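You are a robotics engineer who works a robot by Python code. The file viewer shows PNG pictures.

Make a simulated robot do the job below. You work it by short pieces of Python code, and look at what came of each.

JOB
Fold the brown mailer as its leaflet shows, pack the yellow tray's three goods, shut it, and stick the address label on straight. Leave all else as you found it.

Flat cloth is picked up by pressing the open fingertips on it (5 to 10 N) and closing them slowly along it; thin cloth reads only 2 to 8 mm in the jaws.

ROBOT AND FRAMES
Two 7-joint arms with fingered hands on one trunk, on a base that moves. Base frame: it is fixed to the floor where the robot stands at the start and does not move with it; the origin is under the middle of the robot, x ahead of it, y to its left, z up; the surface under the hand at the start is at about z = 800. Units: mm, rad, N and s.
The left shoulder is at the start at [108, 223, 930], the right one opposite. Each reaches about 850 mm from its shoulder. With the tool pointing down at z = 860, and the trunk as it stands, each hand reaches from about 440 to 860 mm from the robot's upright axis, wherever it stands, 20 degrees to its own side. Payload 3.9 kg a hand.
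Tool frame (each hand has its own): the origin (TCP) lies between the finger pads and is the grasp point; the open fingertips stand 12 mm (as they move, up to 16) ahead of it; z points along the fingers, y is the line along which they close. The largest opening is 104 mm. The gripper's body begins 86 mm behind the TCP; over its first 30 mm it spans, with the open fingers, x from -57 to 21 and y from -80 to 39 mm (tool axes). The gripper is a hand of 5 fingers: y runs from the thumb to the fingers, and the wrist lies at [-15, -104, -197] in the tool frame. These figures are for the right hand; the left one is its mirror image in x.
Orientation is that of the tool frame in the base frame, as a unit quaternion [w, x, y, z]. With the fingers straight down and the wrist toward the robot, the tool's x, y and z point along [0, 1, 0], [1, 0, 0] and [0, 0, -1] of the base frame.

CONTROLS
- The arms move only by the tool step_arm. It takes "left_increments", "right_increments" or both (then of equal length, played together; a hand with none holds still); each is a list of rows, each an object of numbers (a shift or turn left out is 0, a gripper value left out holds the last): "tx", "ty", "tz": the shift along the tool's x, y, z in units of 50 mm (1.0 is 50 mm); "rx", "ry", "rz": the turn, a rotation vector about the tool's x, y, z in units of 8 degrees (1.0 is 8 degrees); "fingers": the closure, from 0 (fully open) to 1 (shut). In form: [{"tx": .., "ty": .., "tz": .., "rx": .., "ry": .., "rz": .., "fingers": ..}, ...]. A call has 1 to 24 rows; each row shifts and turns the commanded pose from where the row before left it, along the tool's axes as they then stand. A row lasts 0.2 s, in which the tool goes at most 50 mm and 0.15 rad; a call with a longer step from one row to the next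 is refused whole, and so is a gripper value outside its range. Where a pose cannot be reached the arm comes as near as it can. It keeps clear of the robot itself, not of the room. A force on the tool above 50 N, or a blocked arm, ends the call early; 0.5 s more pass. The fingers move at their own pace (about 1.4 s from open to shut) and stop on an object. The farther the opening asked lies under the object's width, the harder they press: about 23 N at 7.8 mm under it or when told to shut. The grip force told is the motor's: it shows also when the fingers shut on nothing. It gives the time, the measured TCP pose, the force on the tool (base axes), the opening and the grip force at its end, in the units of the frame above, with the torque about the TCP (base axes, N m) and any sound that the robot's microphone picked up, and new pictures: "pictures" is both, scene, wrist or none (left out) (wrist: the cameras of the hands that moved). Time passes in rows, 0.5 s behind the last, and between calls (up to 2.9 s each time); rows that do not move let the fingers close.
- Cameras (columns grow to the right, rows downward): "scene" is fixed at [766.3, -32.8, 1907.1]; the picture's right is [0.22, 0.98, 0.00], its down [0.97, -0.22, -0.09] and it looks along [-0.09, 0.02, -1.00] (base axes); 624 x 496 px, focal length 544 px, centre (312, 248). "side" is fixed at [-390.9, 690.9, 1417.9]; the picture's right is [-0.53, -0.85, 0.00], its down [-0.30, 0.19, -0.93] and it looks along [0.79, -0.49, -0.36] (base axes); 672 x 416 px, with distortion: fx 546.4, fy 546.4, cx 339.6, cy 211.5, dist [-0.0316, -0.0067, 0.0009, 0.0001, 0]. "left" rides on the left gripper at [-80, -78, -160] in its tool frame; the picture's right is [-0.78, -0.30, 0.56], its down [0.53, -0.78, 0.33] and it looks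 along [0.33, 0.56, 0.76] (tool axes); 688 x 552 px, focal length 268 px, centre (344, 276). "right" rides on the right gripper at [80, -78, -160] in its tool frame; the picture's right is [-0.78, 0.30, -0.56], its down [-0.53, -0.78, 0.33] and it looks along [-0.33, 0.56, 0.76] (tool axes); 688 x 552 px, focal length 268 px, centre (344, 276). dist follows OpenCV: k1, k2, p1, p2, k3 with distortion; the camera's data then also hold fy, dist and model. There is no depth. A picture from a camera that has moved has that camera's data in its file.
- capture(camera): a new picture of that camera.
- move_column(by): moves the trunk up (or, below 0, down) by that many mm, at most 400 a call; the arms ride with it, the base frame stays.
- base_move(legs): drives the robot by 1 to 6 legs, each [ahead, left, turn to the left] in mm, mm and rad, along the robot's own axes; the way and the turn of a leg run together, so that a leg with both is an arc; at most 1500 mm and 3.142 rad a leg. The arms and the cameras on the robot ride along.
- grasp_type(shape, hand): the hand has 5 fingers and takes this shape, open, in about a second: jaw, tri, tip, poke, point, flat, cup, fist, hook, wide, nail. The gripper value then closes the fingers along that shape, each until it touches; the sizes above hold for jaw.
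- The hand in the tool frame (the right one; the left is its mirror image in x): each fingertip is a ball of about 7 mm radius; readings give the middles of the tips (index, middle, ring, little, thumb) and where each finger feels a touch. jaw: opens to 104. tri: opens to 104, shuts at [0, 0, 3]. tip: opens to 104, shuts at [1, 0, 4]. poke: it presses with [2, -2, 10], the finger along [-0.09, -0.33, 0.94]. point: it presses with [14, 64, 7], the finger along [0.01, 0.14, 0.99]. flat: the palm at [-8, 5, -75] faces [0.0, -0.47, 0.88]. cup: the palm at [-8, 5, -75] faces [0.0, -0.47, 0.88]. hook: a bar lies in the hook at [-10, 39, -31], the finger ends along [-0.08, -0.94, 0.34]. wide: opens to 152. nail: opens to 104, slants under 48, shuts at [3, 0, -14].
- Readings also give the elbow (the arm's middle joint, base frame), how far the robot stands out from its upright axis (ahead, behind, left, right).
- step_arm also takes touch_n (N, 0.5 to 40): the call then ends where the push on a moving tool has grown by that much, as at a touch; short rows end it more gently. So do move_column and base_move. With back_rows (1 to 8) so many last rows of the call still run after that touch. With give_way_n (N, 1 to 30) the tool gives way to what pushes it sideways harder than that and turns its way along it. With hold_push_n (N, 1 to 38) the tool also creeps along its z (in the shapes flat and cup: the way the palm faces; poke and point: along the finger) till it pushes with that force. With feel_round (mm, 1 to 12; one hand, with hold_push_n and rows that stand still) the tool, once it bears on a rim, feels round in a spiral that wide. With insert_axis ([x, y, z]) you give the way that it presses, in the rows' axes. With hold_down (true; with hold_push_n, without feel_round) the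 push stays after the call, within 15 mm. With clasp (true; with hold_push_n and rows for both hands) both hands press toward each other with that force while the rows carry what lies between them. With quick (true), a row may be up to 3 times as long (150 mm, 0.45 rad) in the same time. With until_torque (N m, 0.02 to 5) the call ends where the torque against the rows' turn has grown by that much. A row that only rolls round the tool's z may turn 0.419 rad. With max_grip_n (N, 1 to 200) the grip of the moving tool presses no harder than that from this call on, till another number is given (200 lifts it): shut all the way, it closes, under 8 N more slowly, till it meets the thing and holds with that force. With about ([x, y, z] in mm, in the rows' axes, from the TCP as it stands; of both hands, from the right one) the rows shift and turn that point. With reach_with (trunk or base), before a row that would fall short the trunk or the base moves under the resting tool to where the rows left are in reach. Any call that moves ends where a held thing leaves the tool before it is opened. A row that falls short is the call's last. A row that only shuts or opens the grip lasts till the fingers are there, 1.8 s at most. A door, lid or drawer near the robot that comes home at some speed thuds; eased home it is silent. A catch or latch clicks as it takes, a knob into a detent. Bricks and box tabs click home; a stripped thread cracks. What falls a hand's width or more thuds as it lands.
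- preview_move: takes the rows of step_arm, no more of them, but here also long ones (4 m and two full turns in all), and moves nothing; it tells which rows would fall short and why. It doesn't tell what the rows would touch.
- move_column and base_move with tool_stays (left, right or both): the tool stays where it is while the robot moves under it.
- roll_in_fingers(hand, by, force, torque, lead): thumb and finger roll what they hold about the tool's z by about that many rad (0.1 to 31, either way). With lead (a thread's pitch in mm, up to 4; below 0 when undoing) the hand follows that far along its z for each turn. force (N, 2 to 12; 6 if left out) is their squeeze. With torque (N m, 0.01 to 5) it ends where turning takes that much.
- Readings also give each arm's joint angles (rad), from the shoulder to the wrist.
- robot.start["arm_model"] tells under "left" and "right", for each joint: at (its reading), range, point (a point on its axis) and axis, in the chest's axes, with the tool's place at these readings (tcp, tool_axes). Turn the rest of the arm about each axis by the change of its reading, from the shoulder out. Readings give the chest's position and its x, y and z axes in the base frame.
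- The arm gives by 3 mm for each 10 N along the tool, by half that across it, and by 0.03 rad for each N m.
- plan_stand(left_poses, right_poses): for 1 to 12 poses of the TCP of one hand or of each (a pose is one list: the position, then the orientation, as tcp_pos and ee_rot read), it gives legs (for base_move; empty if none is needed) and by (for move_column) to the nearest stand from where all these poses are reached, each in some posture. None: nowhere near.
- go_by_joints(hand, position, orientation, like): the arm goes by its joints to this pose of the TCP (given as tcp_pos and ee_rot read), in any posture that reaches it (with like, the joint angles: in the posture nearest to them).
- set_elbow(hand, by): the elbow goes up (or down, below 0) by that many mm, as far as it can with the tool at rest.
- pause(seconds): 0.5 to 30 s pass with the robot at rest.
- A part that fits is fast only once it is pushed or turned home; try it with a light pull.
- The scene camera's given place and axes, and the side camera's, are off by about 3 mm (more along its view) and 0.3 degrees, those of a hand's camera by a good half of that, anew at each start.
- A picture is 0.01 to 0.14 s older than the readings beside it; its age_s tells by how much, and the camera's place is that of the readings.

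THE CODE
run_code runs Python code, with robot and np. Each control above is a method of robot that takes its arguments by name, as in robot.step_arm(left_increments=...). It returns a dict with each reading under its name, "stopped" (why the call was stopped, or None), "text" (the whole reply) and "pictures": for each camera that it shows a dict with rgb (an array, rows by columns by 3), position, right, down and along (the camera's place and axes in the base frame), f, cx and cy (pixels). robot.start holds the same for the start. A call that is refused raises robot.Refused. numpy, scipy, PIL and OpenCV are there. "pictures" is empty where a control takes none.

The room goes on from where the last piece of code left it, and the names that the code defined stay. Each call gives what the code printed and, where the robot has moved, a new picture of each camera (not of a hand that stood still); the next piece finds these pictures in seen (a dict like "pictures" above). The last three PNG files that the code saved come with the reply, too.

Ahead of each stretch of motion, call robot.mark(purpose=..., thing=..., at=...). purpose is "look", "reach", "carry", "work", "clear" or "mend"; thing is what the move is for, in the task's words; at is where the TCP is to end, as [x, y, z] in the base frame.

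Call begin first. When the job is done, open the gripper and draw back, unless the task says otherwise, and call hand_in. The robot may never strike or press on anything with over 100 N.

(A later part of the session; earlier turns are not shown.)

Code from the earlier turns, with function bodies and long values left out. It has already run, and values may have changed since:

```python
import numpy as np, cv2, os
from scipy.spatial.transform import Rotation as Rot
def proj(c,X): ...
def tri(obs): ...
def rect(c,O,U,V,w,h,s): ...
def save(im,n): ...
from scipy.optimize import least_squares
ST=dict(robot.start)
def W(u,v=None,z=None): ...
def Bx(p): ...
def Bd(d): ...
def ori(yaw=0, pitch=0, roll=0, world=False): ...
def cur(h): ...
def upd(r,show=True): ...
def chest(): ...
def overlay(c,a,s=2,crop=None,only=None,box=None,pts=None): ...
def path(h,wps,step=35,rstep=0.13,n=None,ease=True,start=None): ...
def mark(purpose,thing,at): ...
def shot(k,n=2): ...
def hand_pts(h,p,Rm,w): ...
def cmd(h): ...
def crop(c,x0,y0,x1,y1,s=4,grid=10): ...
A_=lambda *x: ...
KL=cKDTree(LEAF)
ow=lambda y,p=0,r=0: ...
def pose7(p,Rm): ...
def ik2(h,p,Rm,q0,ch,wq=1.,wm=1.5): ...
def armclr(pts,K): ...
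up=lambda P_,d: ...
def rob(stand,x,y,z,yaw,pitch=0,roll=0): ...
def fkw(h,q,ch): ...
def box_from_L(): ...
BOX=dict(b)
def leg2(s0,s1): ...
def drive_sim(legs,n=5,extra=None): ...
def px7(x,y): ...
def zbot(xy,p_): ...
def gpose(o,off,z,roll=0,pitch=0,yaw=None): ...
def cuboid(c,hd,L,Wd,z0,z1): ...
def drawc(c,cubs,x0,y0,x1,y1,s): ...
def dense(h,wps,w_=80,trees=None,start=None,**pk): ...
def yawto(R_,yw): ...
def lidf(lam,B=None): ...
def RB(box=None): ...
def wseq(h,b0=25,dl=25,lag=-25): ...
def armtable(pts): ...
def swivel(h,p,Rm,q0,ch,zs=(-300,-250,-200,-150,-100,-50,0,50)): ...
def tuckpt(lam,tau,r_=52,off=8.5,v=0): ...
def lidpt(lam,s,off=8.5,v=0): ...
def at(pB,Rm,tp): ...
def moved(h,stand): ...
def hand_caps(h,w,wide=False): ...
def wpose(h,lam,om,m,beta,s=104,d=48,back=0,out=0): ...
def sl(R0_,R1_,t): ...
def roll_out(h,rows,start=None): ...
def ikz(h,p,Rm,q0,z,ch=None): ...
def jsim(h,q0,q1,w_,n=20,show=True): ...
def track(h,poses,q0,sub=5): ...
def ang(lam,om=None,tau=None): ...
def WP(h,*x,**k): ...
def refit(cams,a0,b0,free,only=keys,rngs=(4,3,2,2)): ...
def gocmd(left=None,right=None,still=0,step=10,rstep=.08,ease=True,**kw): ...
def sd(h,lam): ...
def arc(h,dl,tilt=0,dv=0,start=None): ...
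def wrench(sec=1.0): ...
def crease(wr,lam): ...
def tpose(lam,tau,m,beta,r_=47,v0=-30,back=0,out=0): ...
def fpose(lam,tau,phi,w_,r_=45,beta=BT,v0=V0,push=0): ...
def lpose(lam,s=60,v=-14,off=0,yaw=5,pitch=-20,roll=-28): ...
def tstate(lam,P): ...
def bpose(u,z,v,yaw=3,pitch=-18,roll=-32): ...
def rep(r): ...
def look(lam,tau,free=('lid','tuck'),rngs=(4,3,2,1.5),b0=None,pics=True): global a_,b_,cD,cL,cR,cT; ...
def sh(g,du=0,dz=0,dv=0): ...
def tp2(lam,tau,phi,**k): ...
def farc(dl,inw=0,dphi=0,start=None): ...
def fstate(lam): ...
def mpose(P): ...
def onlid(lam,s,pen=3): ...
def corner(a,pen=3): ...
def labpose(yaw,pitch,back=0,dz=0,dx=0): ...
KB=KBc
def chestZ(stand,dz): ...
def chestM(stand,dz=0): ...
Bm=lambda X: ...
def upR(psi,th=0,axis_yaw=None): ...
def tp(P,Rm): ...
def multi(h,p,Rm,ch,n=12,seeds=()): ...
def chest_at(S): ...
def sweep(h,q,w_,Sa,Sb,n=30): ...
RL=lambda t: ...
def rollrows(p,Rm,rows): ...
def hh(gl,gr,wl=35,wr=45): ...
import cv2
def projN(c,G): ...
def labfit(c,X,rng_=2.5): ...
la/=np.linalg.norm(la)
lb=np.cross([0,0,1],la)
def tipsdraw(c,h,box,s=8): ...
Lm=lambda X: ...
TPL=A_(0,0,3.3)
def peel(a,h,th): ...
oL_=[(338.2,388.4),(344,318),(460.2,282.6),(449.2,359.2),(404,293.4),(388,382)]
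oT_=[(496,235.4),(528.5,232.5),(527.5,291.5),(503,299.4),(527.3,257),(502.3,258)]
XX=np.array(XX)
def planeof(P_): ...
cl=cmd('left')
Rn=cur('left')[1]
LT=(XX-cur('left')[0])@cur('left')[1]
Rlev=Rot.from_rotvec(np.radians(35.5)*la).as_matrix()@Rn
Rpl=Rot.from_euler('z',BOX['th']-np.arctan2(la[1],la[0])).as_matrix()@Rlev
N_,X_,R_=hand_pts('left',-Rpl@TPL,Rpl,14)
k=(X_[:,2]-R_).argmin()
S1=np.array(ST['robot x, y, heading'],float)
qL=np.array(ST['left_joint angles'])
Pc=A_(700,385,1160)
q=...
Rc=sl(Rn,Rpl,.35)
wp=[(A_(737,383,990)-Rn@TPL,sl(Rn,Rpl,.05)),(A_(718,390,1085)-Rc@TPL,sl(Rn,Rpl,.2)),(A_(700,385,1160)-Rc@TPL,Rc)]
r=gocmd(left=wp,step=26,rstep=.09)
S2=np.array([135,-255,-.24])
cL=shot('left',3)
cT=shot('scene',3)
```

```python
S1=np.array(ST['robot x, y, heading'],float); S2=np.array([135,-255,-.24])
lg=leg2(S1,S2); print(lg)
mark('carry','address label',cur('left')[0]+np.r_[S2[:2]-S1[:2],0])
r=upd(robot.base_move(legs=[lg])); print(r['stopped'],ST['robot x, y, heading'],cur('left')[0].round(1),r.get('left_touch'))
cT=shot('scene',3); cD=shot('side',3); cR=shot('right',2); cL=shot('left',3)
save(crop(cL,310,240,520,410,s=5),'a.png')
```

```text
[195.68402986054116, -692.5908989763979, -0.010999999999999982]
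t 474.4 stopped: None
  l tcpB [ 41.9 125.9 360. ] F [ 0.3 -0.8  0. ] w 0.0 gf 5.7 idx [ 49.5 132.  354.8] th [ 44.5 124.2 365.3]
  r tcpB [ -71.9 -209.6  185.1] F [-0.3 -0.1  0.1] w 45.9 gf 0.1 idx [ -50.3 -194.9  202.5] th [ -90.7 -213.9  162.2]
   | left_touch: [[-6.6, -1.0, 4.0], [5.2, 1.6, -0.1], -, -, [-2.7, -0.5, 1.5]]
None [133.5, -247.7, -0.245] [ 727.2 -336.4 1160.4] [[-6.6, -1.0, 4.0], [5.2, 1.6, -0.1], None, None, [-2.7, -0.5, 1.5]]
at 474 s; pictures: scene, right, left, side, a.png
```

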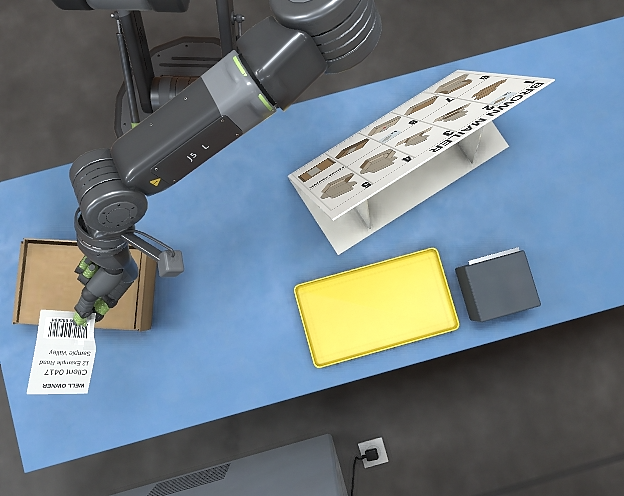

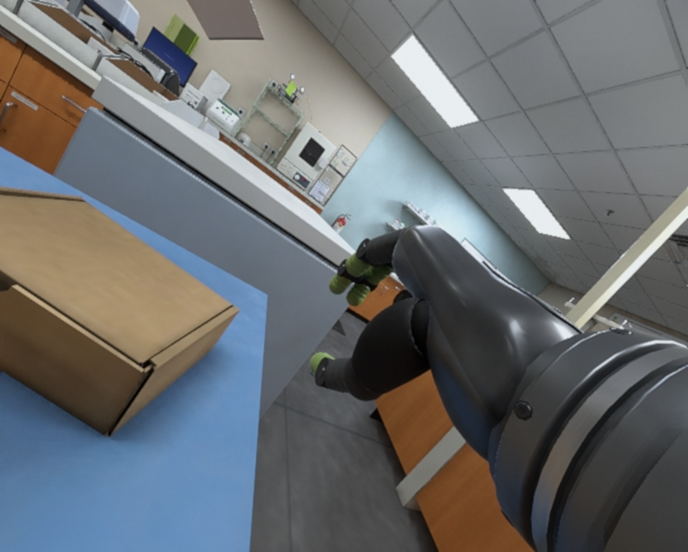

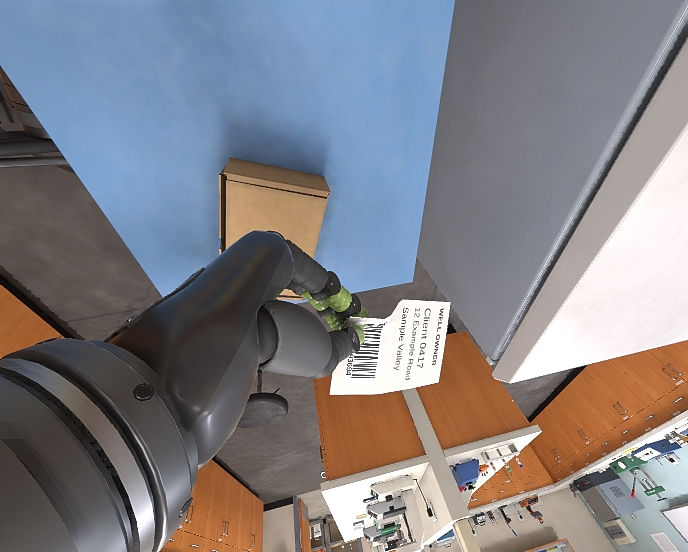

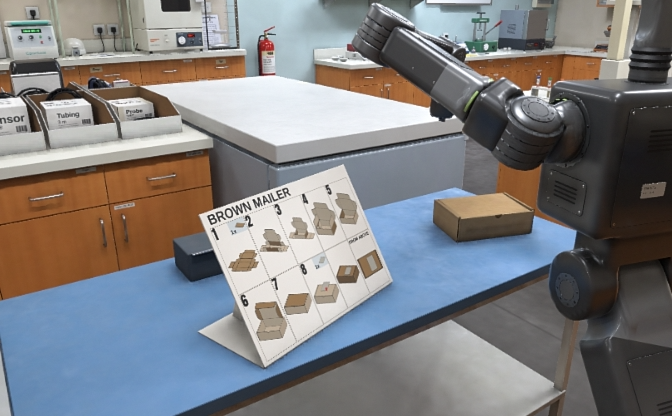

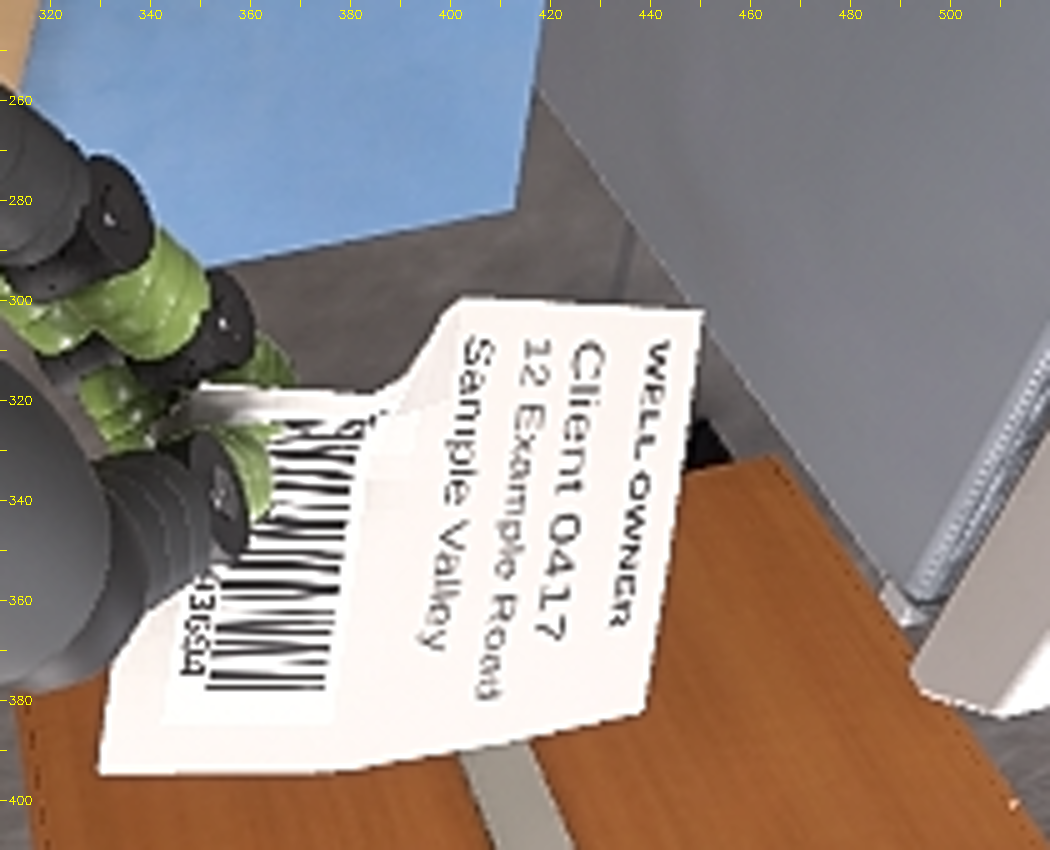

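```python
save(crop(cT,15,295,115,405,s=9),'a.png')
def labmeas(oL_,oT_,cA=None,cB=None):
    XX=[]
    for a,b in zip(oL_,oT_):
        X,res=tri([(cA or cL,*a),(cB or cT,*b)]); XX.append(X); print(Bd(X-(cur('left')[0]+cur('left')[1]@TPL)).round(1),Bx(X).round(1),res)
    return np.array(XX)
a_,b_=refit([cT,cR,cD,cL],ang(0,87,90),BOX,(),rngs=(2,1.5,1.5),only=('F','oL','oR','B'))
print(Bx(b_['c']).round(1),np.degrees(b_['th']).round(2))
save(overlay(cR,ang(0,87,90),s=3,crop=(0,160,280,450),box=b_),'b.png')
```

```text
fit n [94, 49, 106, 59] med 0.36 [ 652.2 -447.1  800.4] -16.13 {'F': 85.7, 'B': 90.3, 'eBR': 90, 'eFR': 90, 'oR': 90, 'eBL': 90, 'iR': 181, 'eFL': 90, 'sR': 88, 'lid': 89.7, 'wL': 87, 'oL': 90, 'iL': 181, 'sL': 88, 'wR': 87, 'tuck': 90}
[ 1.  -1.3  0. ] -16.13
at 474 s; pictures: a.png, b.png
```

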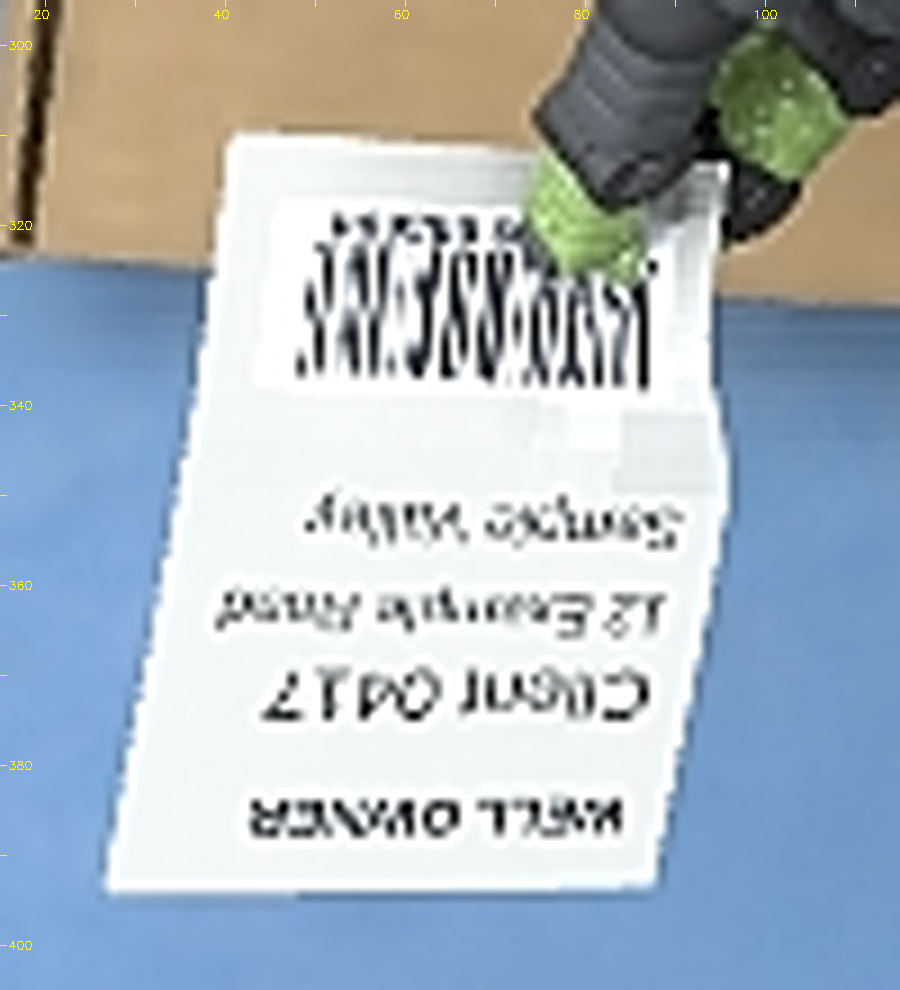

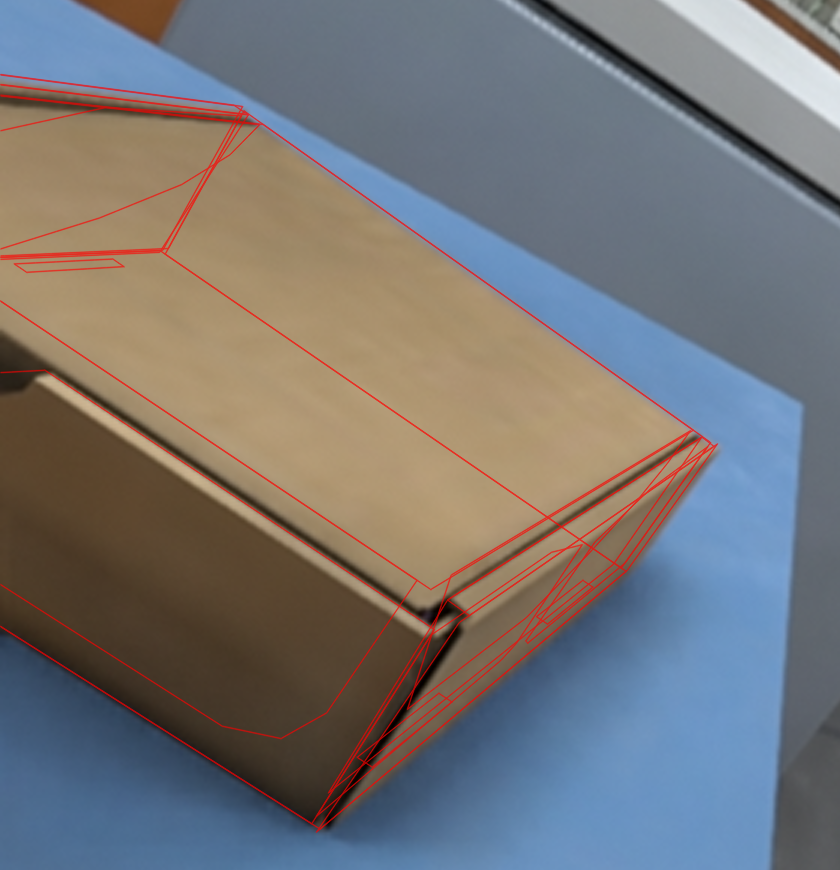

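```python
BOX['c']=A_(652.0,-446.5,800.4); BOX['th']=np.radians(-16.2); duw=W(1,0,0)-W(0,0,0); dvw=W(0,1,0)-W(0,0,0)
XX=labmeas([(329.8,395),(350,316.6),(450.8,302),(438.8,382.4),(402,299.6)],[(40.6,309.7),(95.9,313.1),(88,393.4),(26.6,394.1),(96.1,349.4)])
print('far edge',np.linalg.norm(XX[2]-XX[3]).round(1),'right edge',np.linalg.norm(XX[0]-XX[3]).round(1))
def square(XX):
    """rotation (world) that makes the far edge level and along the box's v"""
    e=XX[2]-XX[3]; e/=np.linalg.norm(e); b=Bd(e); print('far edge: yaw err',np.degrees(-np.arctan2(b[0],b[1])).round(1),'roll',np.degrees(np.arcsin(b[2])).round(1))
    ax=np.cross(e,dvw); return Rot.from_rotvec(ax/np.linalg.norm(ax)*np.arcsin(np.linalg.norm(ax))).as_matrix()
Q=square(XX); Rn=cur('left')[1]; Pn=cur('left')[0]+Rn@TPL
Rpl2=Q@Rn; print(np.array([Bd(Q@(x-Pn)) for x in XX]).round(1)); print('vs earlier',np.degrees(Bd(Rot.from_matrix(Rpl2@Rpl.T).as_rotvec())).round(1))
print('wrist',Bd(Rpl2@A_(15,-104,-197)).round(),'cam',Bd(Rpl2@A_(-80,-78,-160)).round())
```

```text
[-12.2 -41.3  29.3] [ 32.   83.6 388.5] [array([-1.1,  0.4]), array([0.2, 0.5])]
[-11.7  24.1  13. ] [ 32.5 149.  372.2] [array([-0.6,  0.3]), array([0.2, 0.2])]
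[ 99.6   8.8 -24.1] [143.7 133.7 335.1] [array([ 0.4, -0.5]), array([-0.4, -0.2])]
[ 97.4 -53.6  18. ] [141.5  71.3 377.2] [array([-0.2,  0.1]), array([0.1, 0.1])]
[ 38.1  19.8 -10.7] [ 82.3 144.7 348.5] [array([-0., -0.]), array([ 0., -0.])]
far edge 75.3 right edge 110.8
far edge: yaw err -2.1 roll -34.0
[[-10.7 -51.    1.1]
 [-12.3  12.3  24.2]
 [ 99.1  23.8 -14.2]
 [ 99.1 -51.5 -14.2]
 [ 37.4  23.5   2.6]]
vs earlier [11.4 -7.  11.1]
wrist [-150.  -24.  163.] cam [-72.  45. 176.]
at 474 s; pictures: none, as the robot has not moved
```

```python
Rh=Rot.from_rotvec(np.radians(4)*dvw).as_matrix()@Rpl2
cl=cmd('left'); cr=cmd('right')
Ph=W(-44,-7,138)
wpL=[(W(-5,50,270)-sl(cl[1],Rh,.45)@TPL,sl(cl[1],Rh,.45)),(W(-38,-2,180)-Rh@TPL,sl(cl[1],Rh,.92)),(Ph-Rh@TPL,Rh)]
dense('left',wpL,w_=0,trees=(KL,KB),start=cl,step=24,rstep=.08)
q=np.array(ST['left_joint angles'])
for g in wpL: q,e,pts,m=ik2('left',g[0],g[1],q,chest(),wm=.3); print(round(e,1),q.round(2),pts[3].round())
for yaw,pit in((90,0),(75,0),(60,0)):
    Rr_=ori(yaw,pit,0); q=np.array(ST['right_joint angles']); print(yaw)
    for t in np.linspace(0,1,9)[1:]: q,e,pts,m=ik2('right',cr[0]+(W(38,-90,140)-cr[0])*t,sl(cr[1],Rr_,t),q,chest(),wm=.3)
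    print('  ',round(e,1),q.round(2),pts[3].round())
    for u in(38,0,-38):
        q,e,pts,m=ik2('right',W(u,-20,84),Rr_,q,chest(),wm=.3); print('  ',u,round(e,1),q.round(2),pts[3].round(),hh((W(-47,-7,95),Rh),(W(u,-20,84),Rr_),0,30))
print(ST['right_joint angles'])
```

```text
rows 13 err 0.0
  tree 0 hand ('cam', 298) [ 723. -338. 1156.] arm 256 [ 606. -437.  939.]
  tree 1 hand ('mid', 44) [ 606. -437.  939.] arm 217 [ 606. -437.  939.]
0.0 [ 2.    0.29 -2.01  1.75  1.35 -1.01 -2.31] [ 507.  -39. 1340.]
0.0 [ 1.88 -0.05 -2.1   1.61  1.32 -1.2  -2.22] [ 499. -149. 1304.]
0.0 [ 1.79 -0.11 -2.14  1.55  1.27 -1.22 -2.19] [ 498. -169. 1274.]
90
   0.0 [ 1.78  0.32 -2.5   0.87 -0.06  1.02  1.49] [ 373. -637. 1263.]
   38 0.0 [ 1.63  0.18 -2.45  0.75 -0.07  0.94  1.54] [ 397. -595. 1217.] ('idx', 'idx', 57)
   0 0.0 [ 1.72  0.27 -2.45  1.06 -0.12  0.77  1.57] [ 383. -623. 1247.] ('idx', 'idx', 19)
   -38 0.0 [ 1.79  0.34 -2.46  1.29 -0.16  0.63  1.6 ] [ 369. -642. 1266.] ('idx', 'idx', -12)
75
   0.0 [ 1.87  0.37 -2.56  1.08 -0.03  0.75  1.69] [ 359. -651. 1288.]
   38 0.0 [ 1.72  0.23 -2.5   0.99 -0.04  0.65  1.74] [ 389. -611. 1245.] ('flange', 'cam', 58)
   0 0.0 [ 1.79  0.3  -2.51  1.23 -0.08  0.5   1.76] [ 376. -631. 1268.] ('idx', 'idx', 26)
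   -38 0.0 [ 1.85  0.35 -2.53  1.44 -0.1   0.38  1.78] [ 364. -644. 1285.] ('idx', 'idx', -8)
60
   0.0 [ 1.44  0.65 -1.58  1.25  1.81 -0.86 -0.54] [ 311. -714. 1178.]
   38 0.0 [ 1.36  0.48 -1.62  1.16  1.72 -0.75 -0.45] [ 345. -671. 1150.] ('flange', 'cam', 35)
   0 0.0 [ 1.37  0.57 -1.66  1.37  1.6  -0.7  -0.27] [ 326. -694. 1155.] ('flange', 'cam', 5)
   -38 0.0 [ 1.37  0.64 -1.69  1.56  1.46 -0.68 -0.1 ] [ 309. -712. 1158.] ('wrist', 'cam', -26)
[0.401, 1.339, -0.913, 2.213, -0.613, -0.621, 1.819]
at 474 s; pictures: scene, side
```

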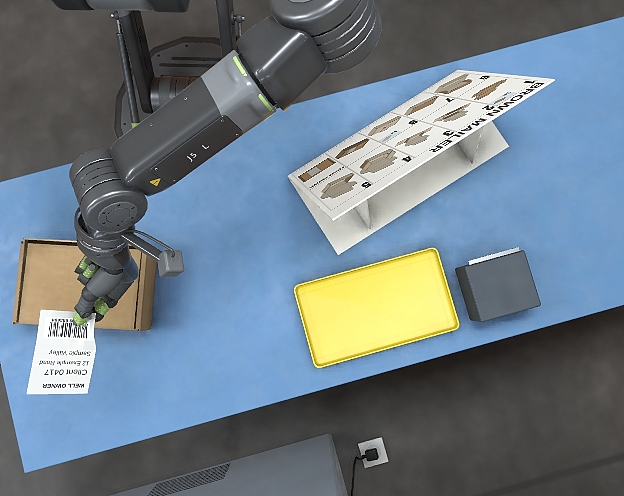

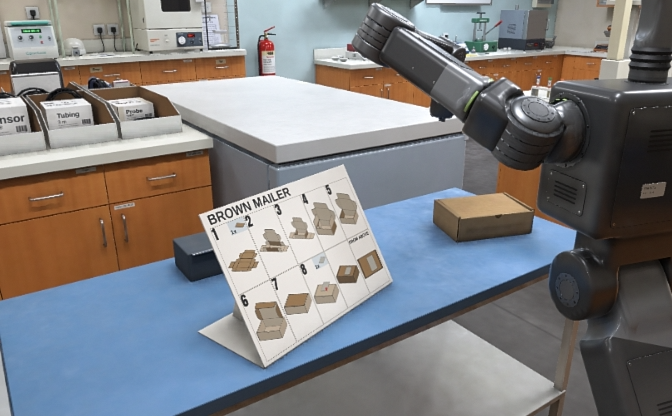

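```python
Rr_=ori(80,0,0)
wpR=[(W(-10,-170,175),sl(cr[1],Rr_,.5),.72),(W(36,-105,140),Rr_,.9)]
oLs=rollrows(*cl,path('left',wpL,start=cl,step=24,rstep=.08,n=15)[0]); oRs=rollrows(*cr,path('right',wpR,start=cr,step=24,rstep=.11,n=15)[0])
print([hh(a,b,0,30)[2] for a,b in zip(oLs,oRs)])
gocmd(left=wpL,right=wpR,step=24,rstep=.1,preview=True)
mark('carry','address label',wpL[-1][0])
r=gocmd(left=wpL,right=wpR,step=24,rstep=.1)
print(r.get('left_touch'),np.round(ST['left_joint angles'],2),np.round(ST['right_joint angles'],2))
cT=shot('scene',3); cD=shot('side',3); cR=shot('right',3); cL=shot('left',3)
save(crop(cL,300,240,520,420,s=5),'a.png'); save(crop(cT,0,225,130,345,s=8),'b.png'); save(crop(cD,425,150,555,250,s=8),'c.png')
```

```text
[320, 297, 273, 250, 227, 204, 183, 162, 142, 123, 106, 95, 88, 85, 85]
15 every row is in reach
t 478.1 stopped: None
  l tcpB [-47.2  -7.  140.6] F [ 0.4  0.1 -0.4] w 0.0 gf 6.3 idx [-39.9  -0.2 140.4] th [-44.2 -11.8 141.6]
  r tcpB [  35.1 -103.   141.3] F [ 0.3  0.4 -0.4] w 11.9 gf 0.0 idx [ 28.  -90.  137.5] th [  33.1 -115.5  137.9]
   | left_touch: [[-6.8, -1.1, 3.8], [6.6, 2.6, 0.6], -, -, [-2.1, 0.0, 2.5]]
   | left joints allow a turn about the tool's z of: [1.745, -3.491]
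   | right joints allow a turn about the tool's z of: [0.524, -0.698]
[[-6.8, -1.1, 3.8], [6.6, 2.6, 0.6], None, None, [-2.1, 0.0, 2.5]] [ 1.66 -0.04 -1.97  1.57  1.13 -1.39 -2.24] [ 1.83  0.44 -2.44  1.06 -0.19  0.84  1.69]
at 478 s; pictures: scene, right, left, side, a.png, b.png, c.png
```

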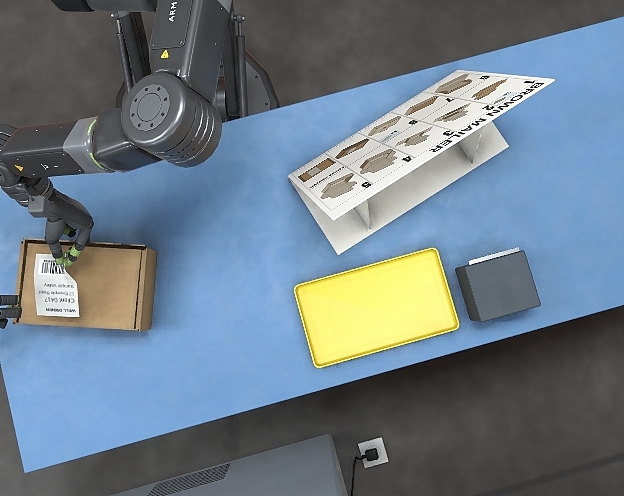

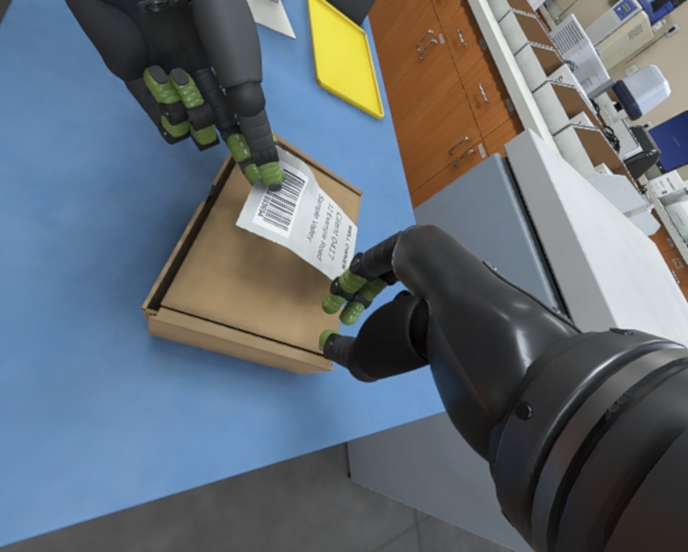

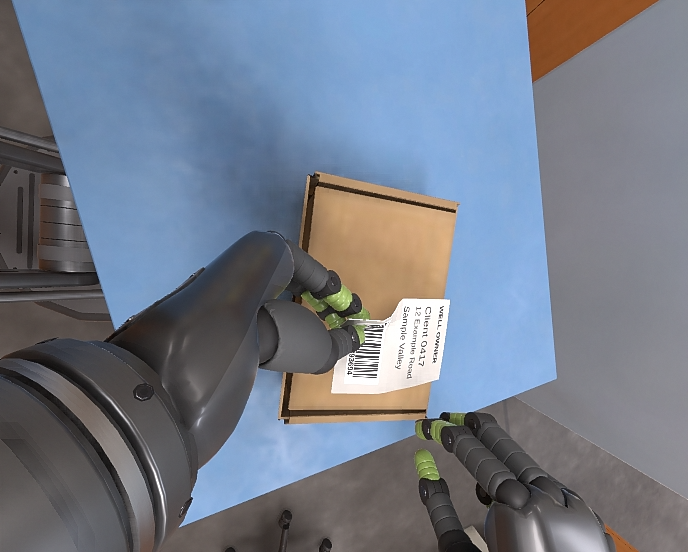

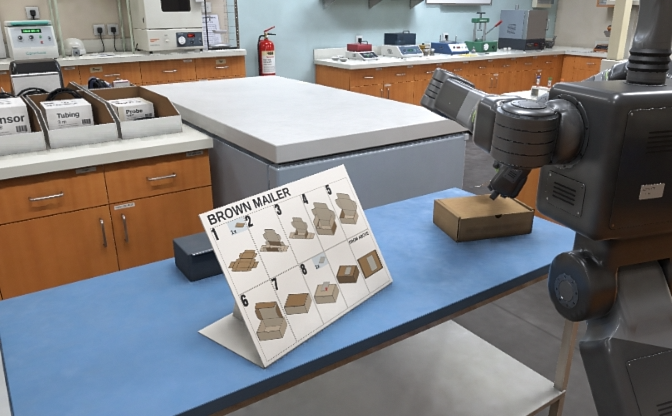

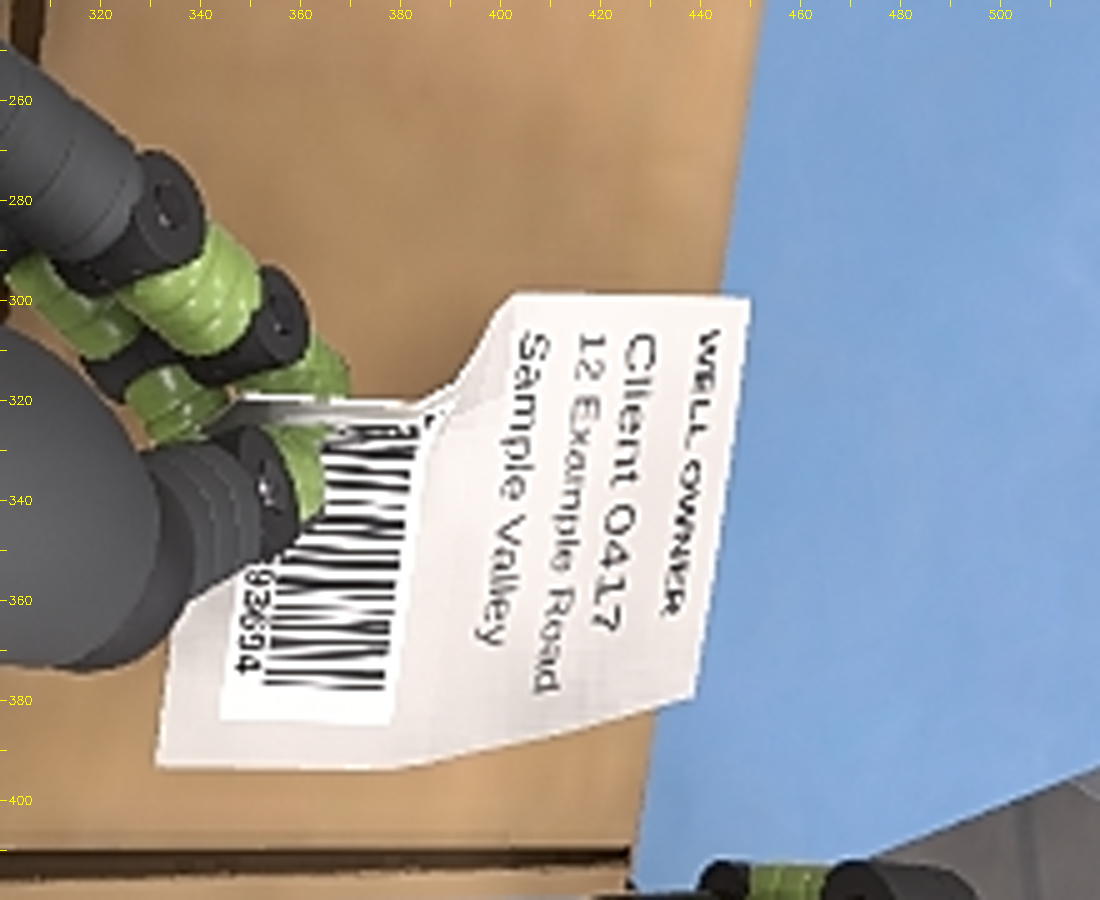

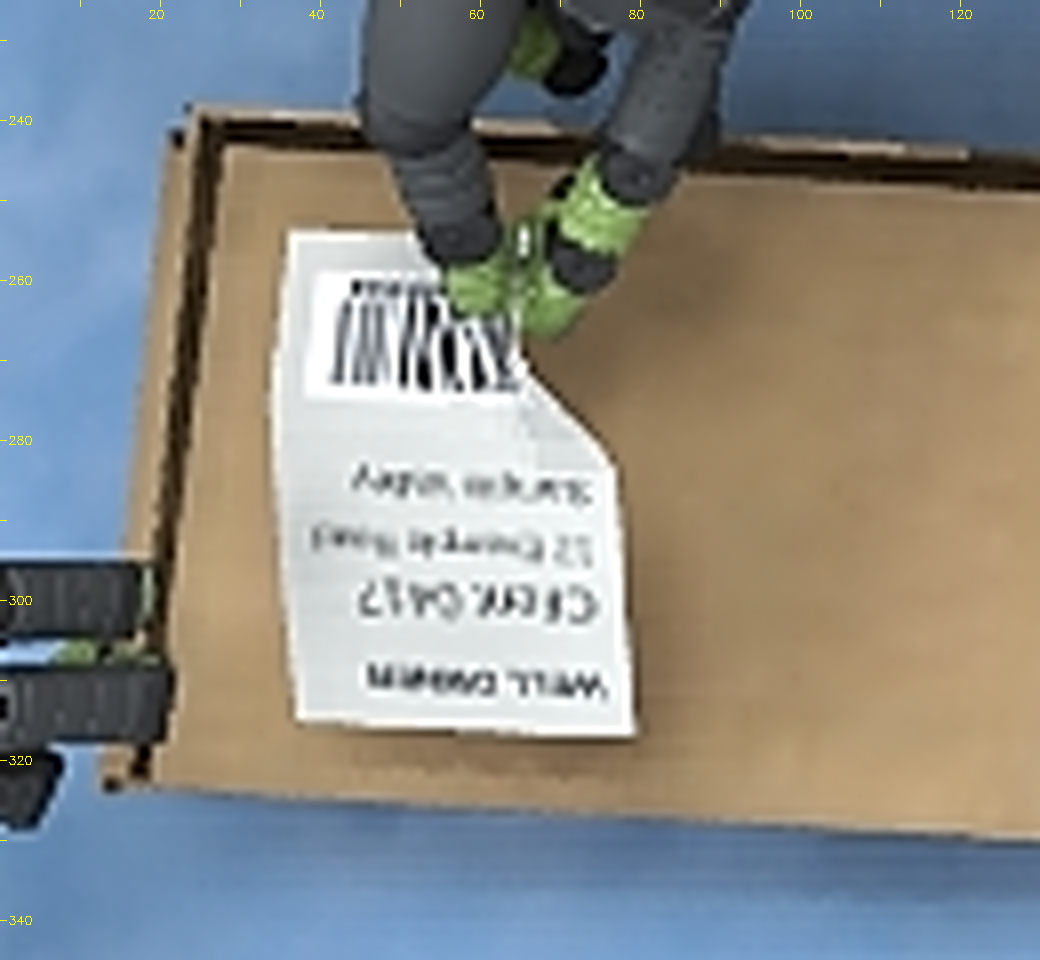

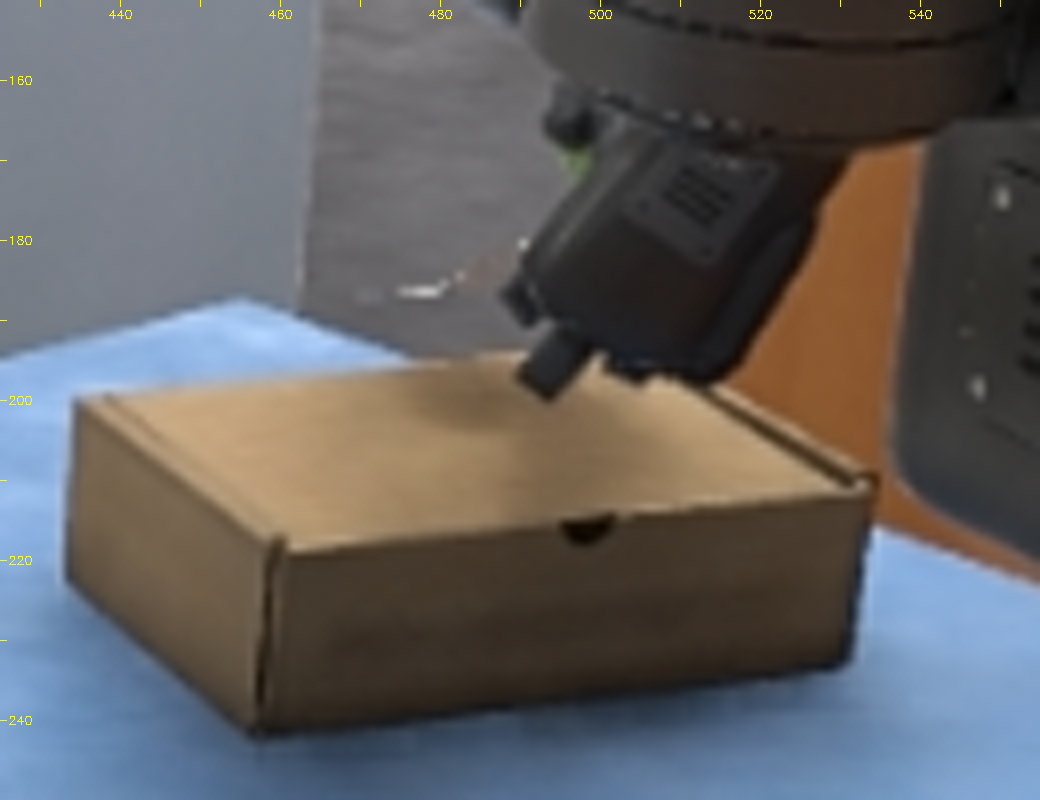

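```python
save(crop(cR,215,125,385,295,s=6),'a.png')
oL_=[(300+156/5,240+767/5),(300+694/5,240+697/5),(300+750/5,240+298/5),(300+514/5,240+293/5)]
oT_=[(289/8,225+231/8),(295/8,225+720/8),(637/8,225+738/8),(615/8,225+467/8)]
XX=labmeas(oL_,oT_); print(proj(cR,XX).round(1))
def boxrect(c,z,s=4): return rect(c,W(100,140,z),-dvw,-duw,280,200,s)
ims=[]
for c in(cT,cL,cR):
    im=boxrect(c,75,3.5).copy()
    for u in(-75,0,75): cv2.line(im,(0,int((100-u)*3.5)),(980,int((100-u)*3.5)),(255,0,0),1)
    for v in(-120,0,120): cv2.line(im,(int((140-v)*3.5),0),(int((140-v)*3.5),700),(255,0,0),1)
    ims.append(im)
save(ims[0],'b.png'); save(np.vstack(ims[1:]),'c.png')
```

```text
[ -8.  -46.    5.2] [-52.6 -53.9 143.9] [array([ 0.1, -1.1]), array([-0.5, -0.1])]
[ 99.9 -46.9 -21.8] [ 55.2 -54.9 116.9] [array([-0.2, -1.2]), array([-0.6, -0. ])]
[100.1  27.6 -24.7] [ 55.5  19.7 114.1] [array([-0.8, -1.9]), array([-1.1,  0.3])]
[40.  26.7 -1.6] [ -4.6  18.8 137.1] [array([-1., -2.]), array([-1. ,  0.3])]
[[245.  212.4]
 [352.  287.5]
 [360.7 226.1]
 [323.  182.6]]
at 478 s; pictures: a.png, b.png, c.png
```

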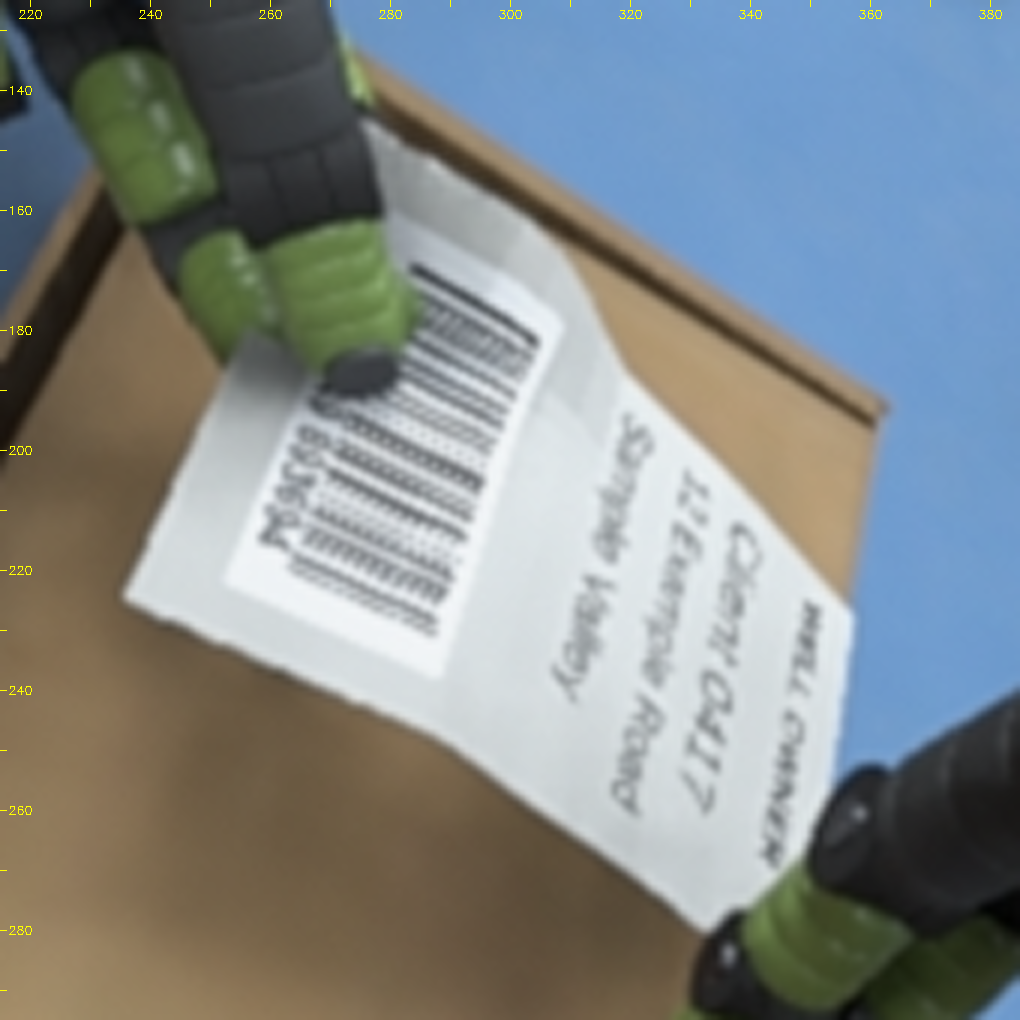

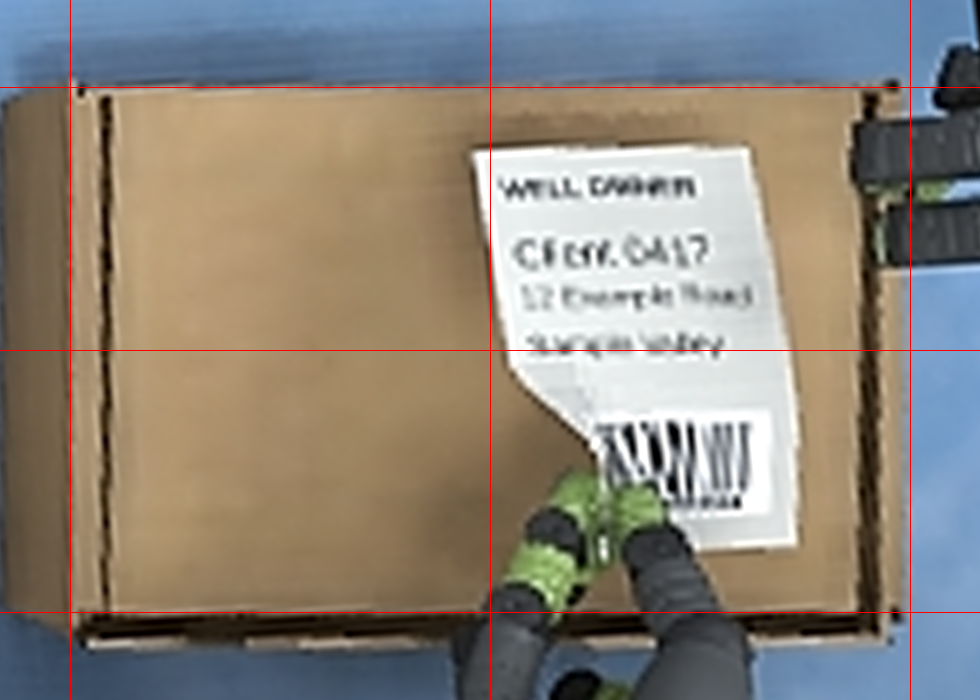

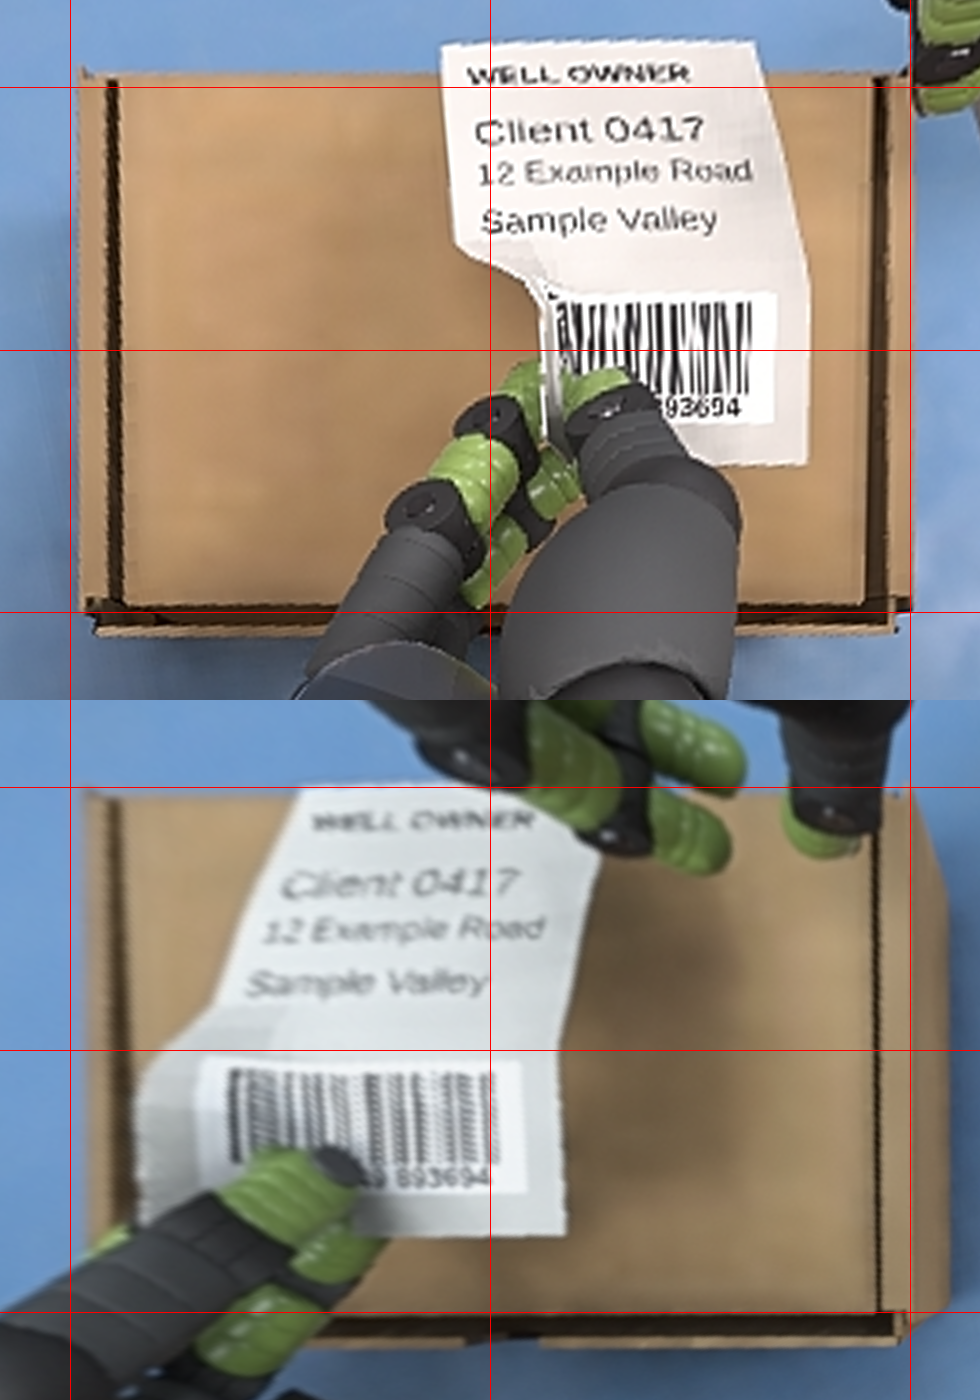

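```python
def rp(c,col,row): return proj(c,W(100-row/3.5,140-col/3.5,75))
def bundle(cams,obs,sig):
    """obs: list of {cam index: (u,v)}"""
    X0=np.array([tri([(cams[k],*o[k]) for k in o])[0] for o in obs]); n=len(cams)
    def adj(c,p):
        Q=Rot.from_rotvec(p[3:]).as_matrix(); d=dict(c); d['position']=c['position']+p[:3]
        for k in('right','down','along'): d[k]=Q@c[k]
        return d
    def f(x):
        cs=[adj(c,x[6*i:6*i+6]) for i,c in enumerate(cams)]; X=x[6*n:].reshape(-1,3)
        return np.r_[np.concatenate([(proj(cs[k],X[j])-o[k])/.5 for j,o in enumerate(obs) for k in o]),np.concatenate([np.r_[x[6*i:6*i+3]/sig[i][0],x[6*i+3:6*i+6]/np.radians(sig[i][1])] for i in range(n)])]
    s=least_squares(f,np.r_[np.zeros(6*n),X0.ravel()],x_scale='jac'); x=s.x
    print('rms px',round(float(np.sqrt((s.fun[:-6*n]**2).mean())*.5),2),[ (x[6*i:6*i+3].round(1).tolist(),np.degrees(x[6*i+3:6*i+6]).round(2).tolist()) for i in range(n)])
    return x[6*n:].reshape(-1,3),[adj(c,x[6*i:6*i+6]) for i,c in enumerate(cams)]
oR_=[(235.3,224.7),(350.3,293.1),(357.2,226.8),(319.3,187)]
obs=[{0:np.array(t),1:np.array(l),2:np.array(r_)} for t,l,r_ in zip(oT_,oL_,oR_)]
obs+=[{0:rp(cT,113,88),1:rp(cL,119,76),2:rp(cR,122,96)},{0:rp(cT,864,88),1:rp(cL,872,76),2:rp(cR,871,99)},{0:rp(cT,116,608),1:rp(cL,124,603)},{0:rp(cT,858,611),1:rp(cL,866,602),2:rp(cR,876,611)}]
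# thumb nail of the left hand ties the cameras to the hand only loosely; leave it out
X,cs=bundle([cT,cL,cR],obs,[(3,.3),(2,.4),(2,.4)])
B_=Bm(X); print(B_.round(1)); print('far edge',np.linalg.norm(X[1]-X[2]).round(1),'pinch',Bx(cur('left')[0]+cur('left')[1]@TPL).round(1))
yawd=lambda a,b: np.degrees(np.arctan2((b-a)[1],(b-a)[0]))
print('lid back edge',yawd(B_[5],B_[4])-90,'front',yawd(B_[7],B_[6])-90,'left',yawd(B_[6],B_[4]),'right',yawd(B_[7],B_[5]))
print('label far edge',yawd(B_[1],B_[2])-90,'right edge',yawd(B_[0],B_[1]),'left',yawd(B_[3],B_[2]),'roll',np.degrees(np.arcsin((B_[2,2]-B_[1,2])/76)))
print('lid centre',B_[4:].mean(0).round(1))
```

```text
rms px 0.41 [([0.3, -0.7, 0.4], [-0.06, 0.0, 0.06]), ([-1.5, 0.1, -0.5], [0.05, 0.06, 0.01]), ([1.3, 0.2, 0.3], [-0.12, -0.11, -0.23])]
[[ -52.2  -59.5  134.8]
 [  58.3  -58.3  111.9]
 [  55.5   18.1  112.3]
 [  -3.2   16.6  132.7]
 [  76.1  105.8   74.6]
 [  75.3 -108.9   74.6]
 [ -73.7  104.7   73.3]
 [ -73.1 -109.1   71.7]]
far edge 76.5 pinch [-44.7  -7.9 138.8]
lid back edge -0.20114284516479586 front 0.17536967242952528 left 0.4195005461039062 right 0.09416989292613692
label far edge 2.0794775297584778 right edge 0.6385724112844801 left 1.478417763502329 roll 0.2927450941013946
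lid centre [ 1.1 -1.9 73.6]
at 478 s; pictures: none, as the robot has not moved
```

```python
cl=cmd('left'); pcur=Bx(cur('left')[0]+cur('left')[1]@TPL); pcm=Bx(cl[0]+cl[1]@TPL); off=pcm-pcur; print(off.round(1))
Rl=Rot.from_euler('z',-.7,degrees=True).as_matrix()@cl[1]
pin=lambda u,v,z,Rm=None:(W(*(A_(u,v,z)+off))-(Rl if Rm is None else Rm)@TPL,Rl if Rm is None else Rm)
wp=[pin(-43.8,-8.4,112),pin(-43.8,-8.4,101.5),pin(-46,-8.4,94)]
mark('carry','address label',wp[-1][0])
r=gocmd(left=wp,step=6.5,still=0)
print(r.get('left_touch'),Bx(cur('left')[0]+cur('left')[1]@TPL).round(1))
cT=shot('scene',3); cR=shot('right',3); cL=shot('left',3)
def boxviews(z=75):
    ims=[]
    for c in(cT,cL,cR):
        im=boxrect(c,z,3.5).copy(); ov=im.copy()
        cv2.rectangle(ov,(int((140-16)*3.5),int((100-58)*3.5)),(int((140+60)*3.5),int((100+56)*3.5)),(255,0,0),1); ims.append(cv2.addWeighted(im,.3,ov,.7,0))
    save(ims[0],'a.png'); save(ims[1],'b.png'); save(ims[2],'c.png')
boxviews()
```

```text
[ 1.4  0.4 -0.6]
t 480.1 stopped: None
  l tcpB [-46.3  -6.9  94.9] F [ 0.6 -0.5 -0.1] w 0.0 gf 5.2 idx [-39.   -0.2  94.7] th [-43.3 -11.8  96. ]
  r tcpB [  34.3 -102.5  140.6] F [ 0.3 -0.   1.2] w 11.6 gf 0.1 idx [ 27.1 -89.5 136.9] th [  32.3 -115.   137.2]
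   | left_touch: [[-6.8, -1.8, 3.8], [7.4, 2.2, 1.1], -, -, [-1.7, 0.1, 2.8]]
   | left joints allow a turn about the tool's z of: [1.571, -3.491]
[[-6.8, -1.8, 3.8], [7.4, 2.2, 1.1], None, None, [-1.7, 0.1, 2.8]] [-43.8  -7.9  93.1]
at 480 s; pictures: scene, left, side, a.png, b.png, c.png
```

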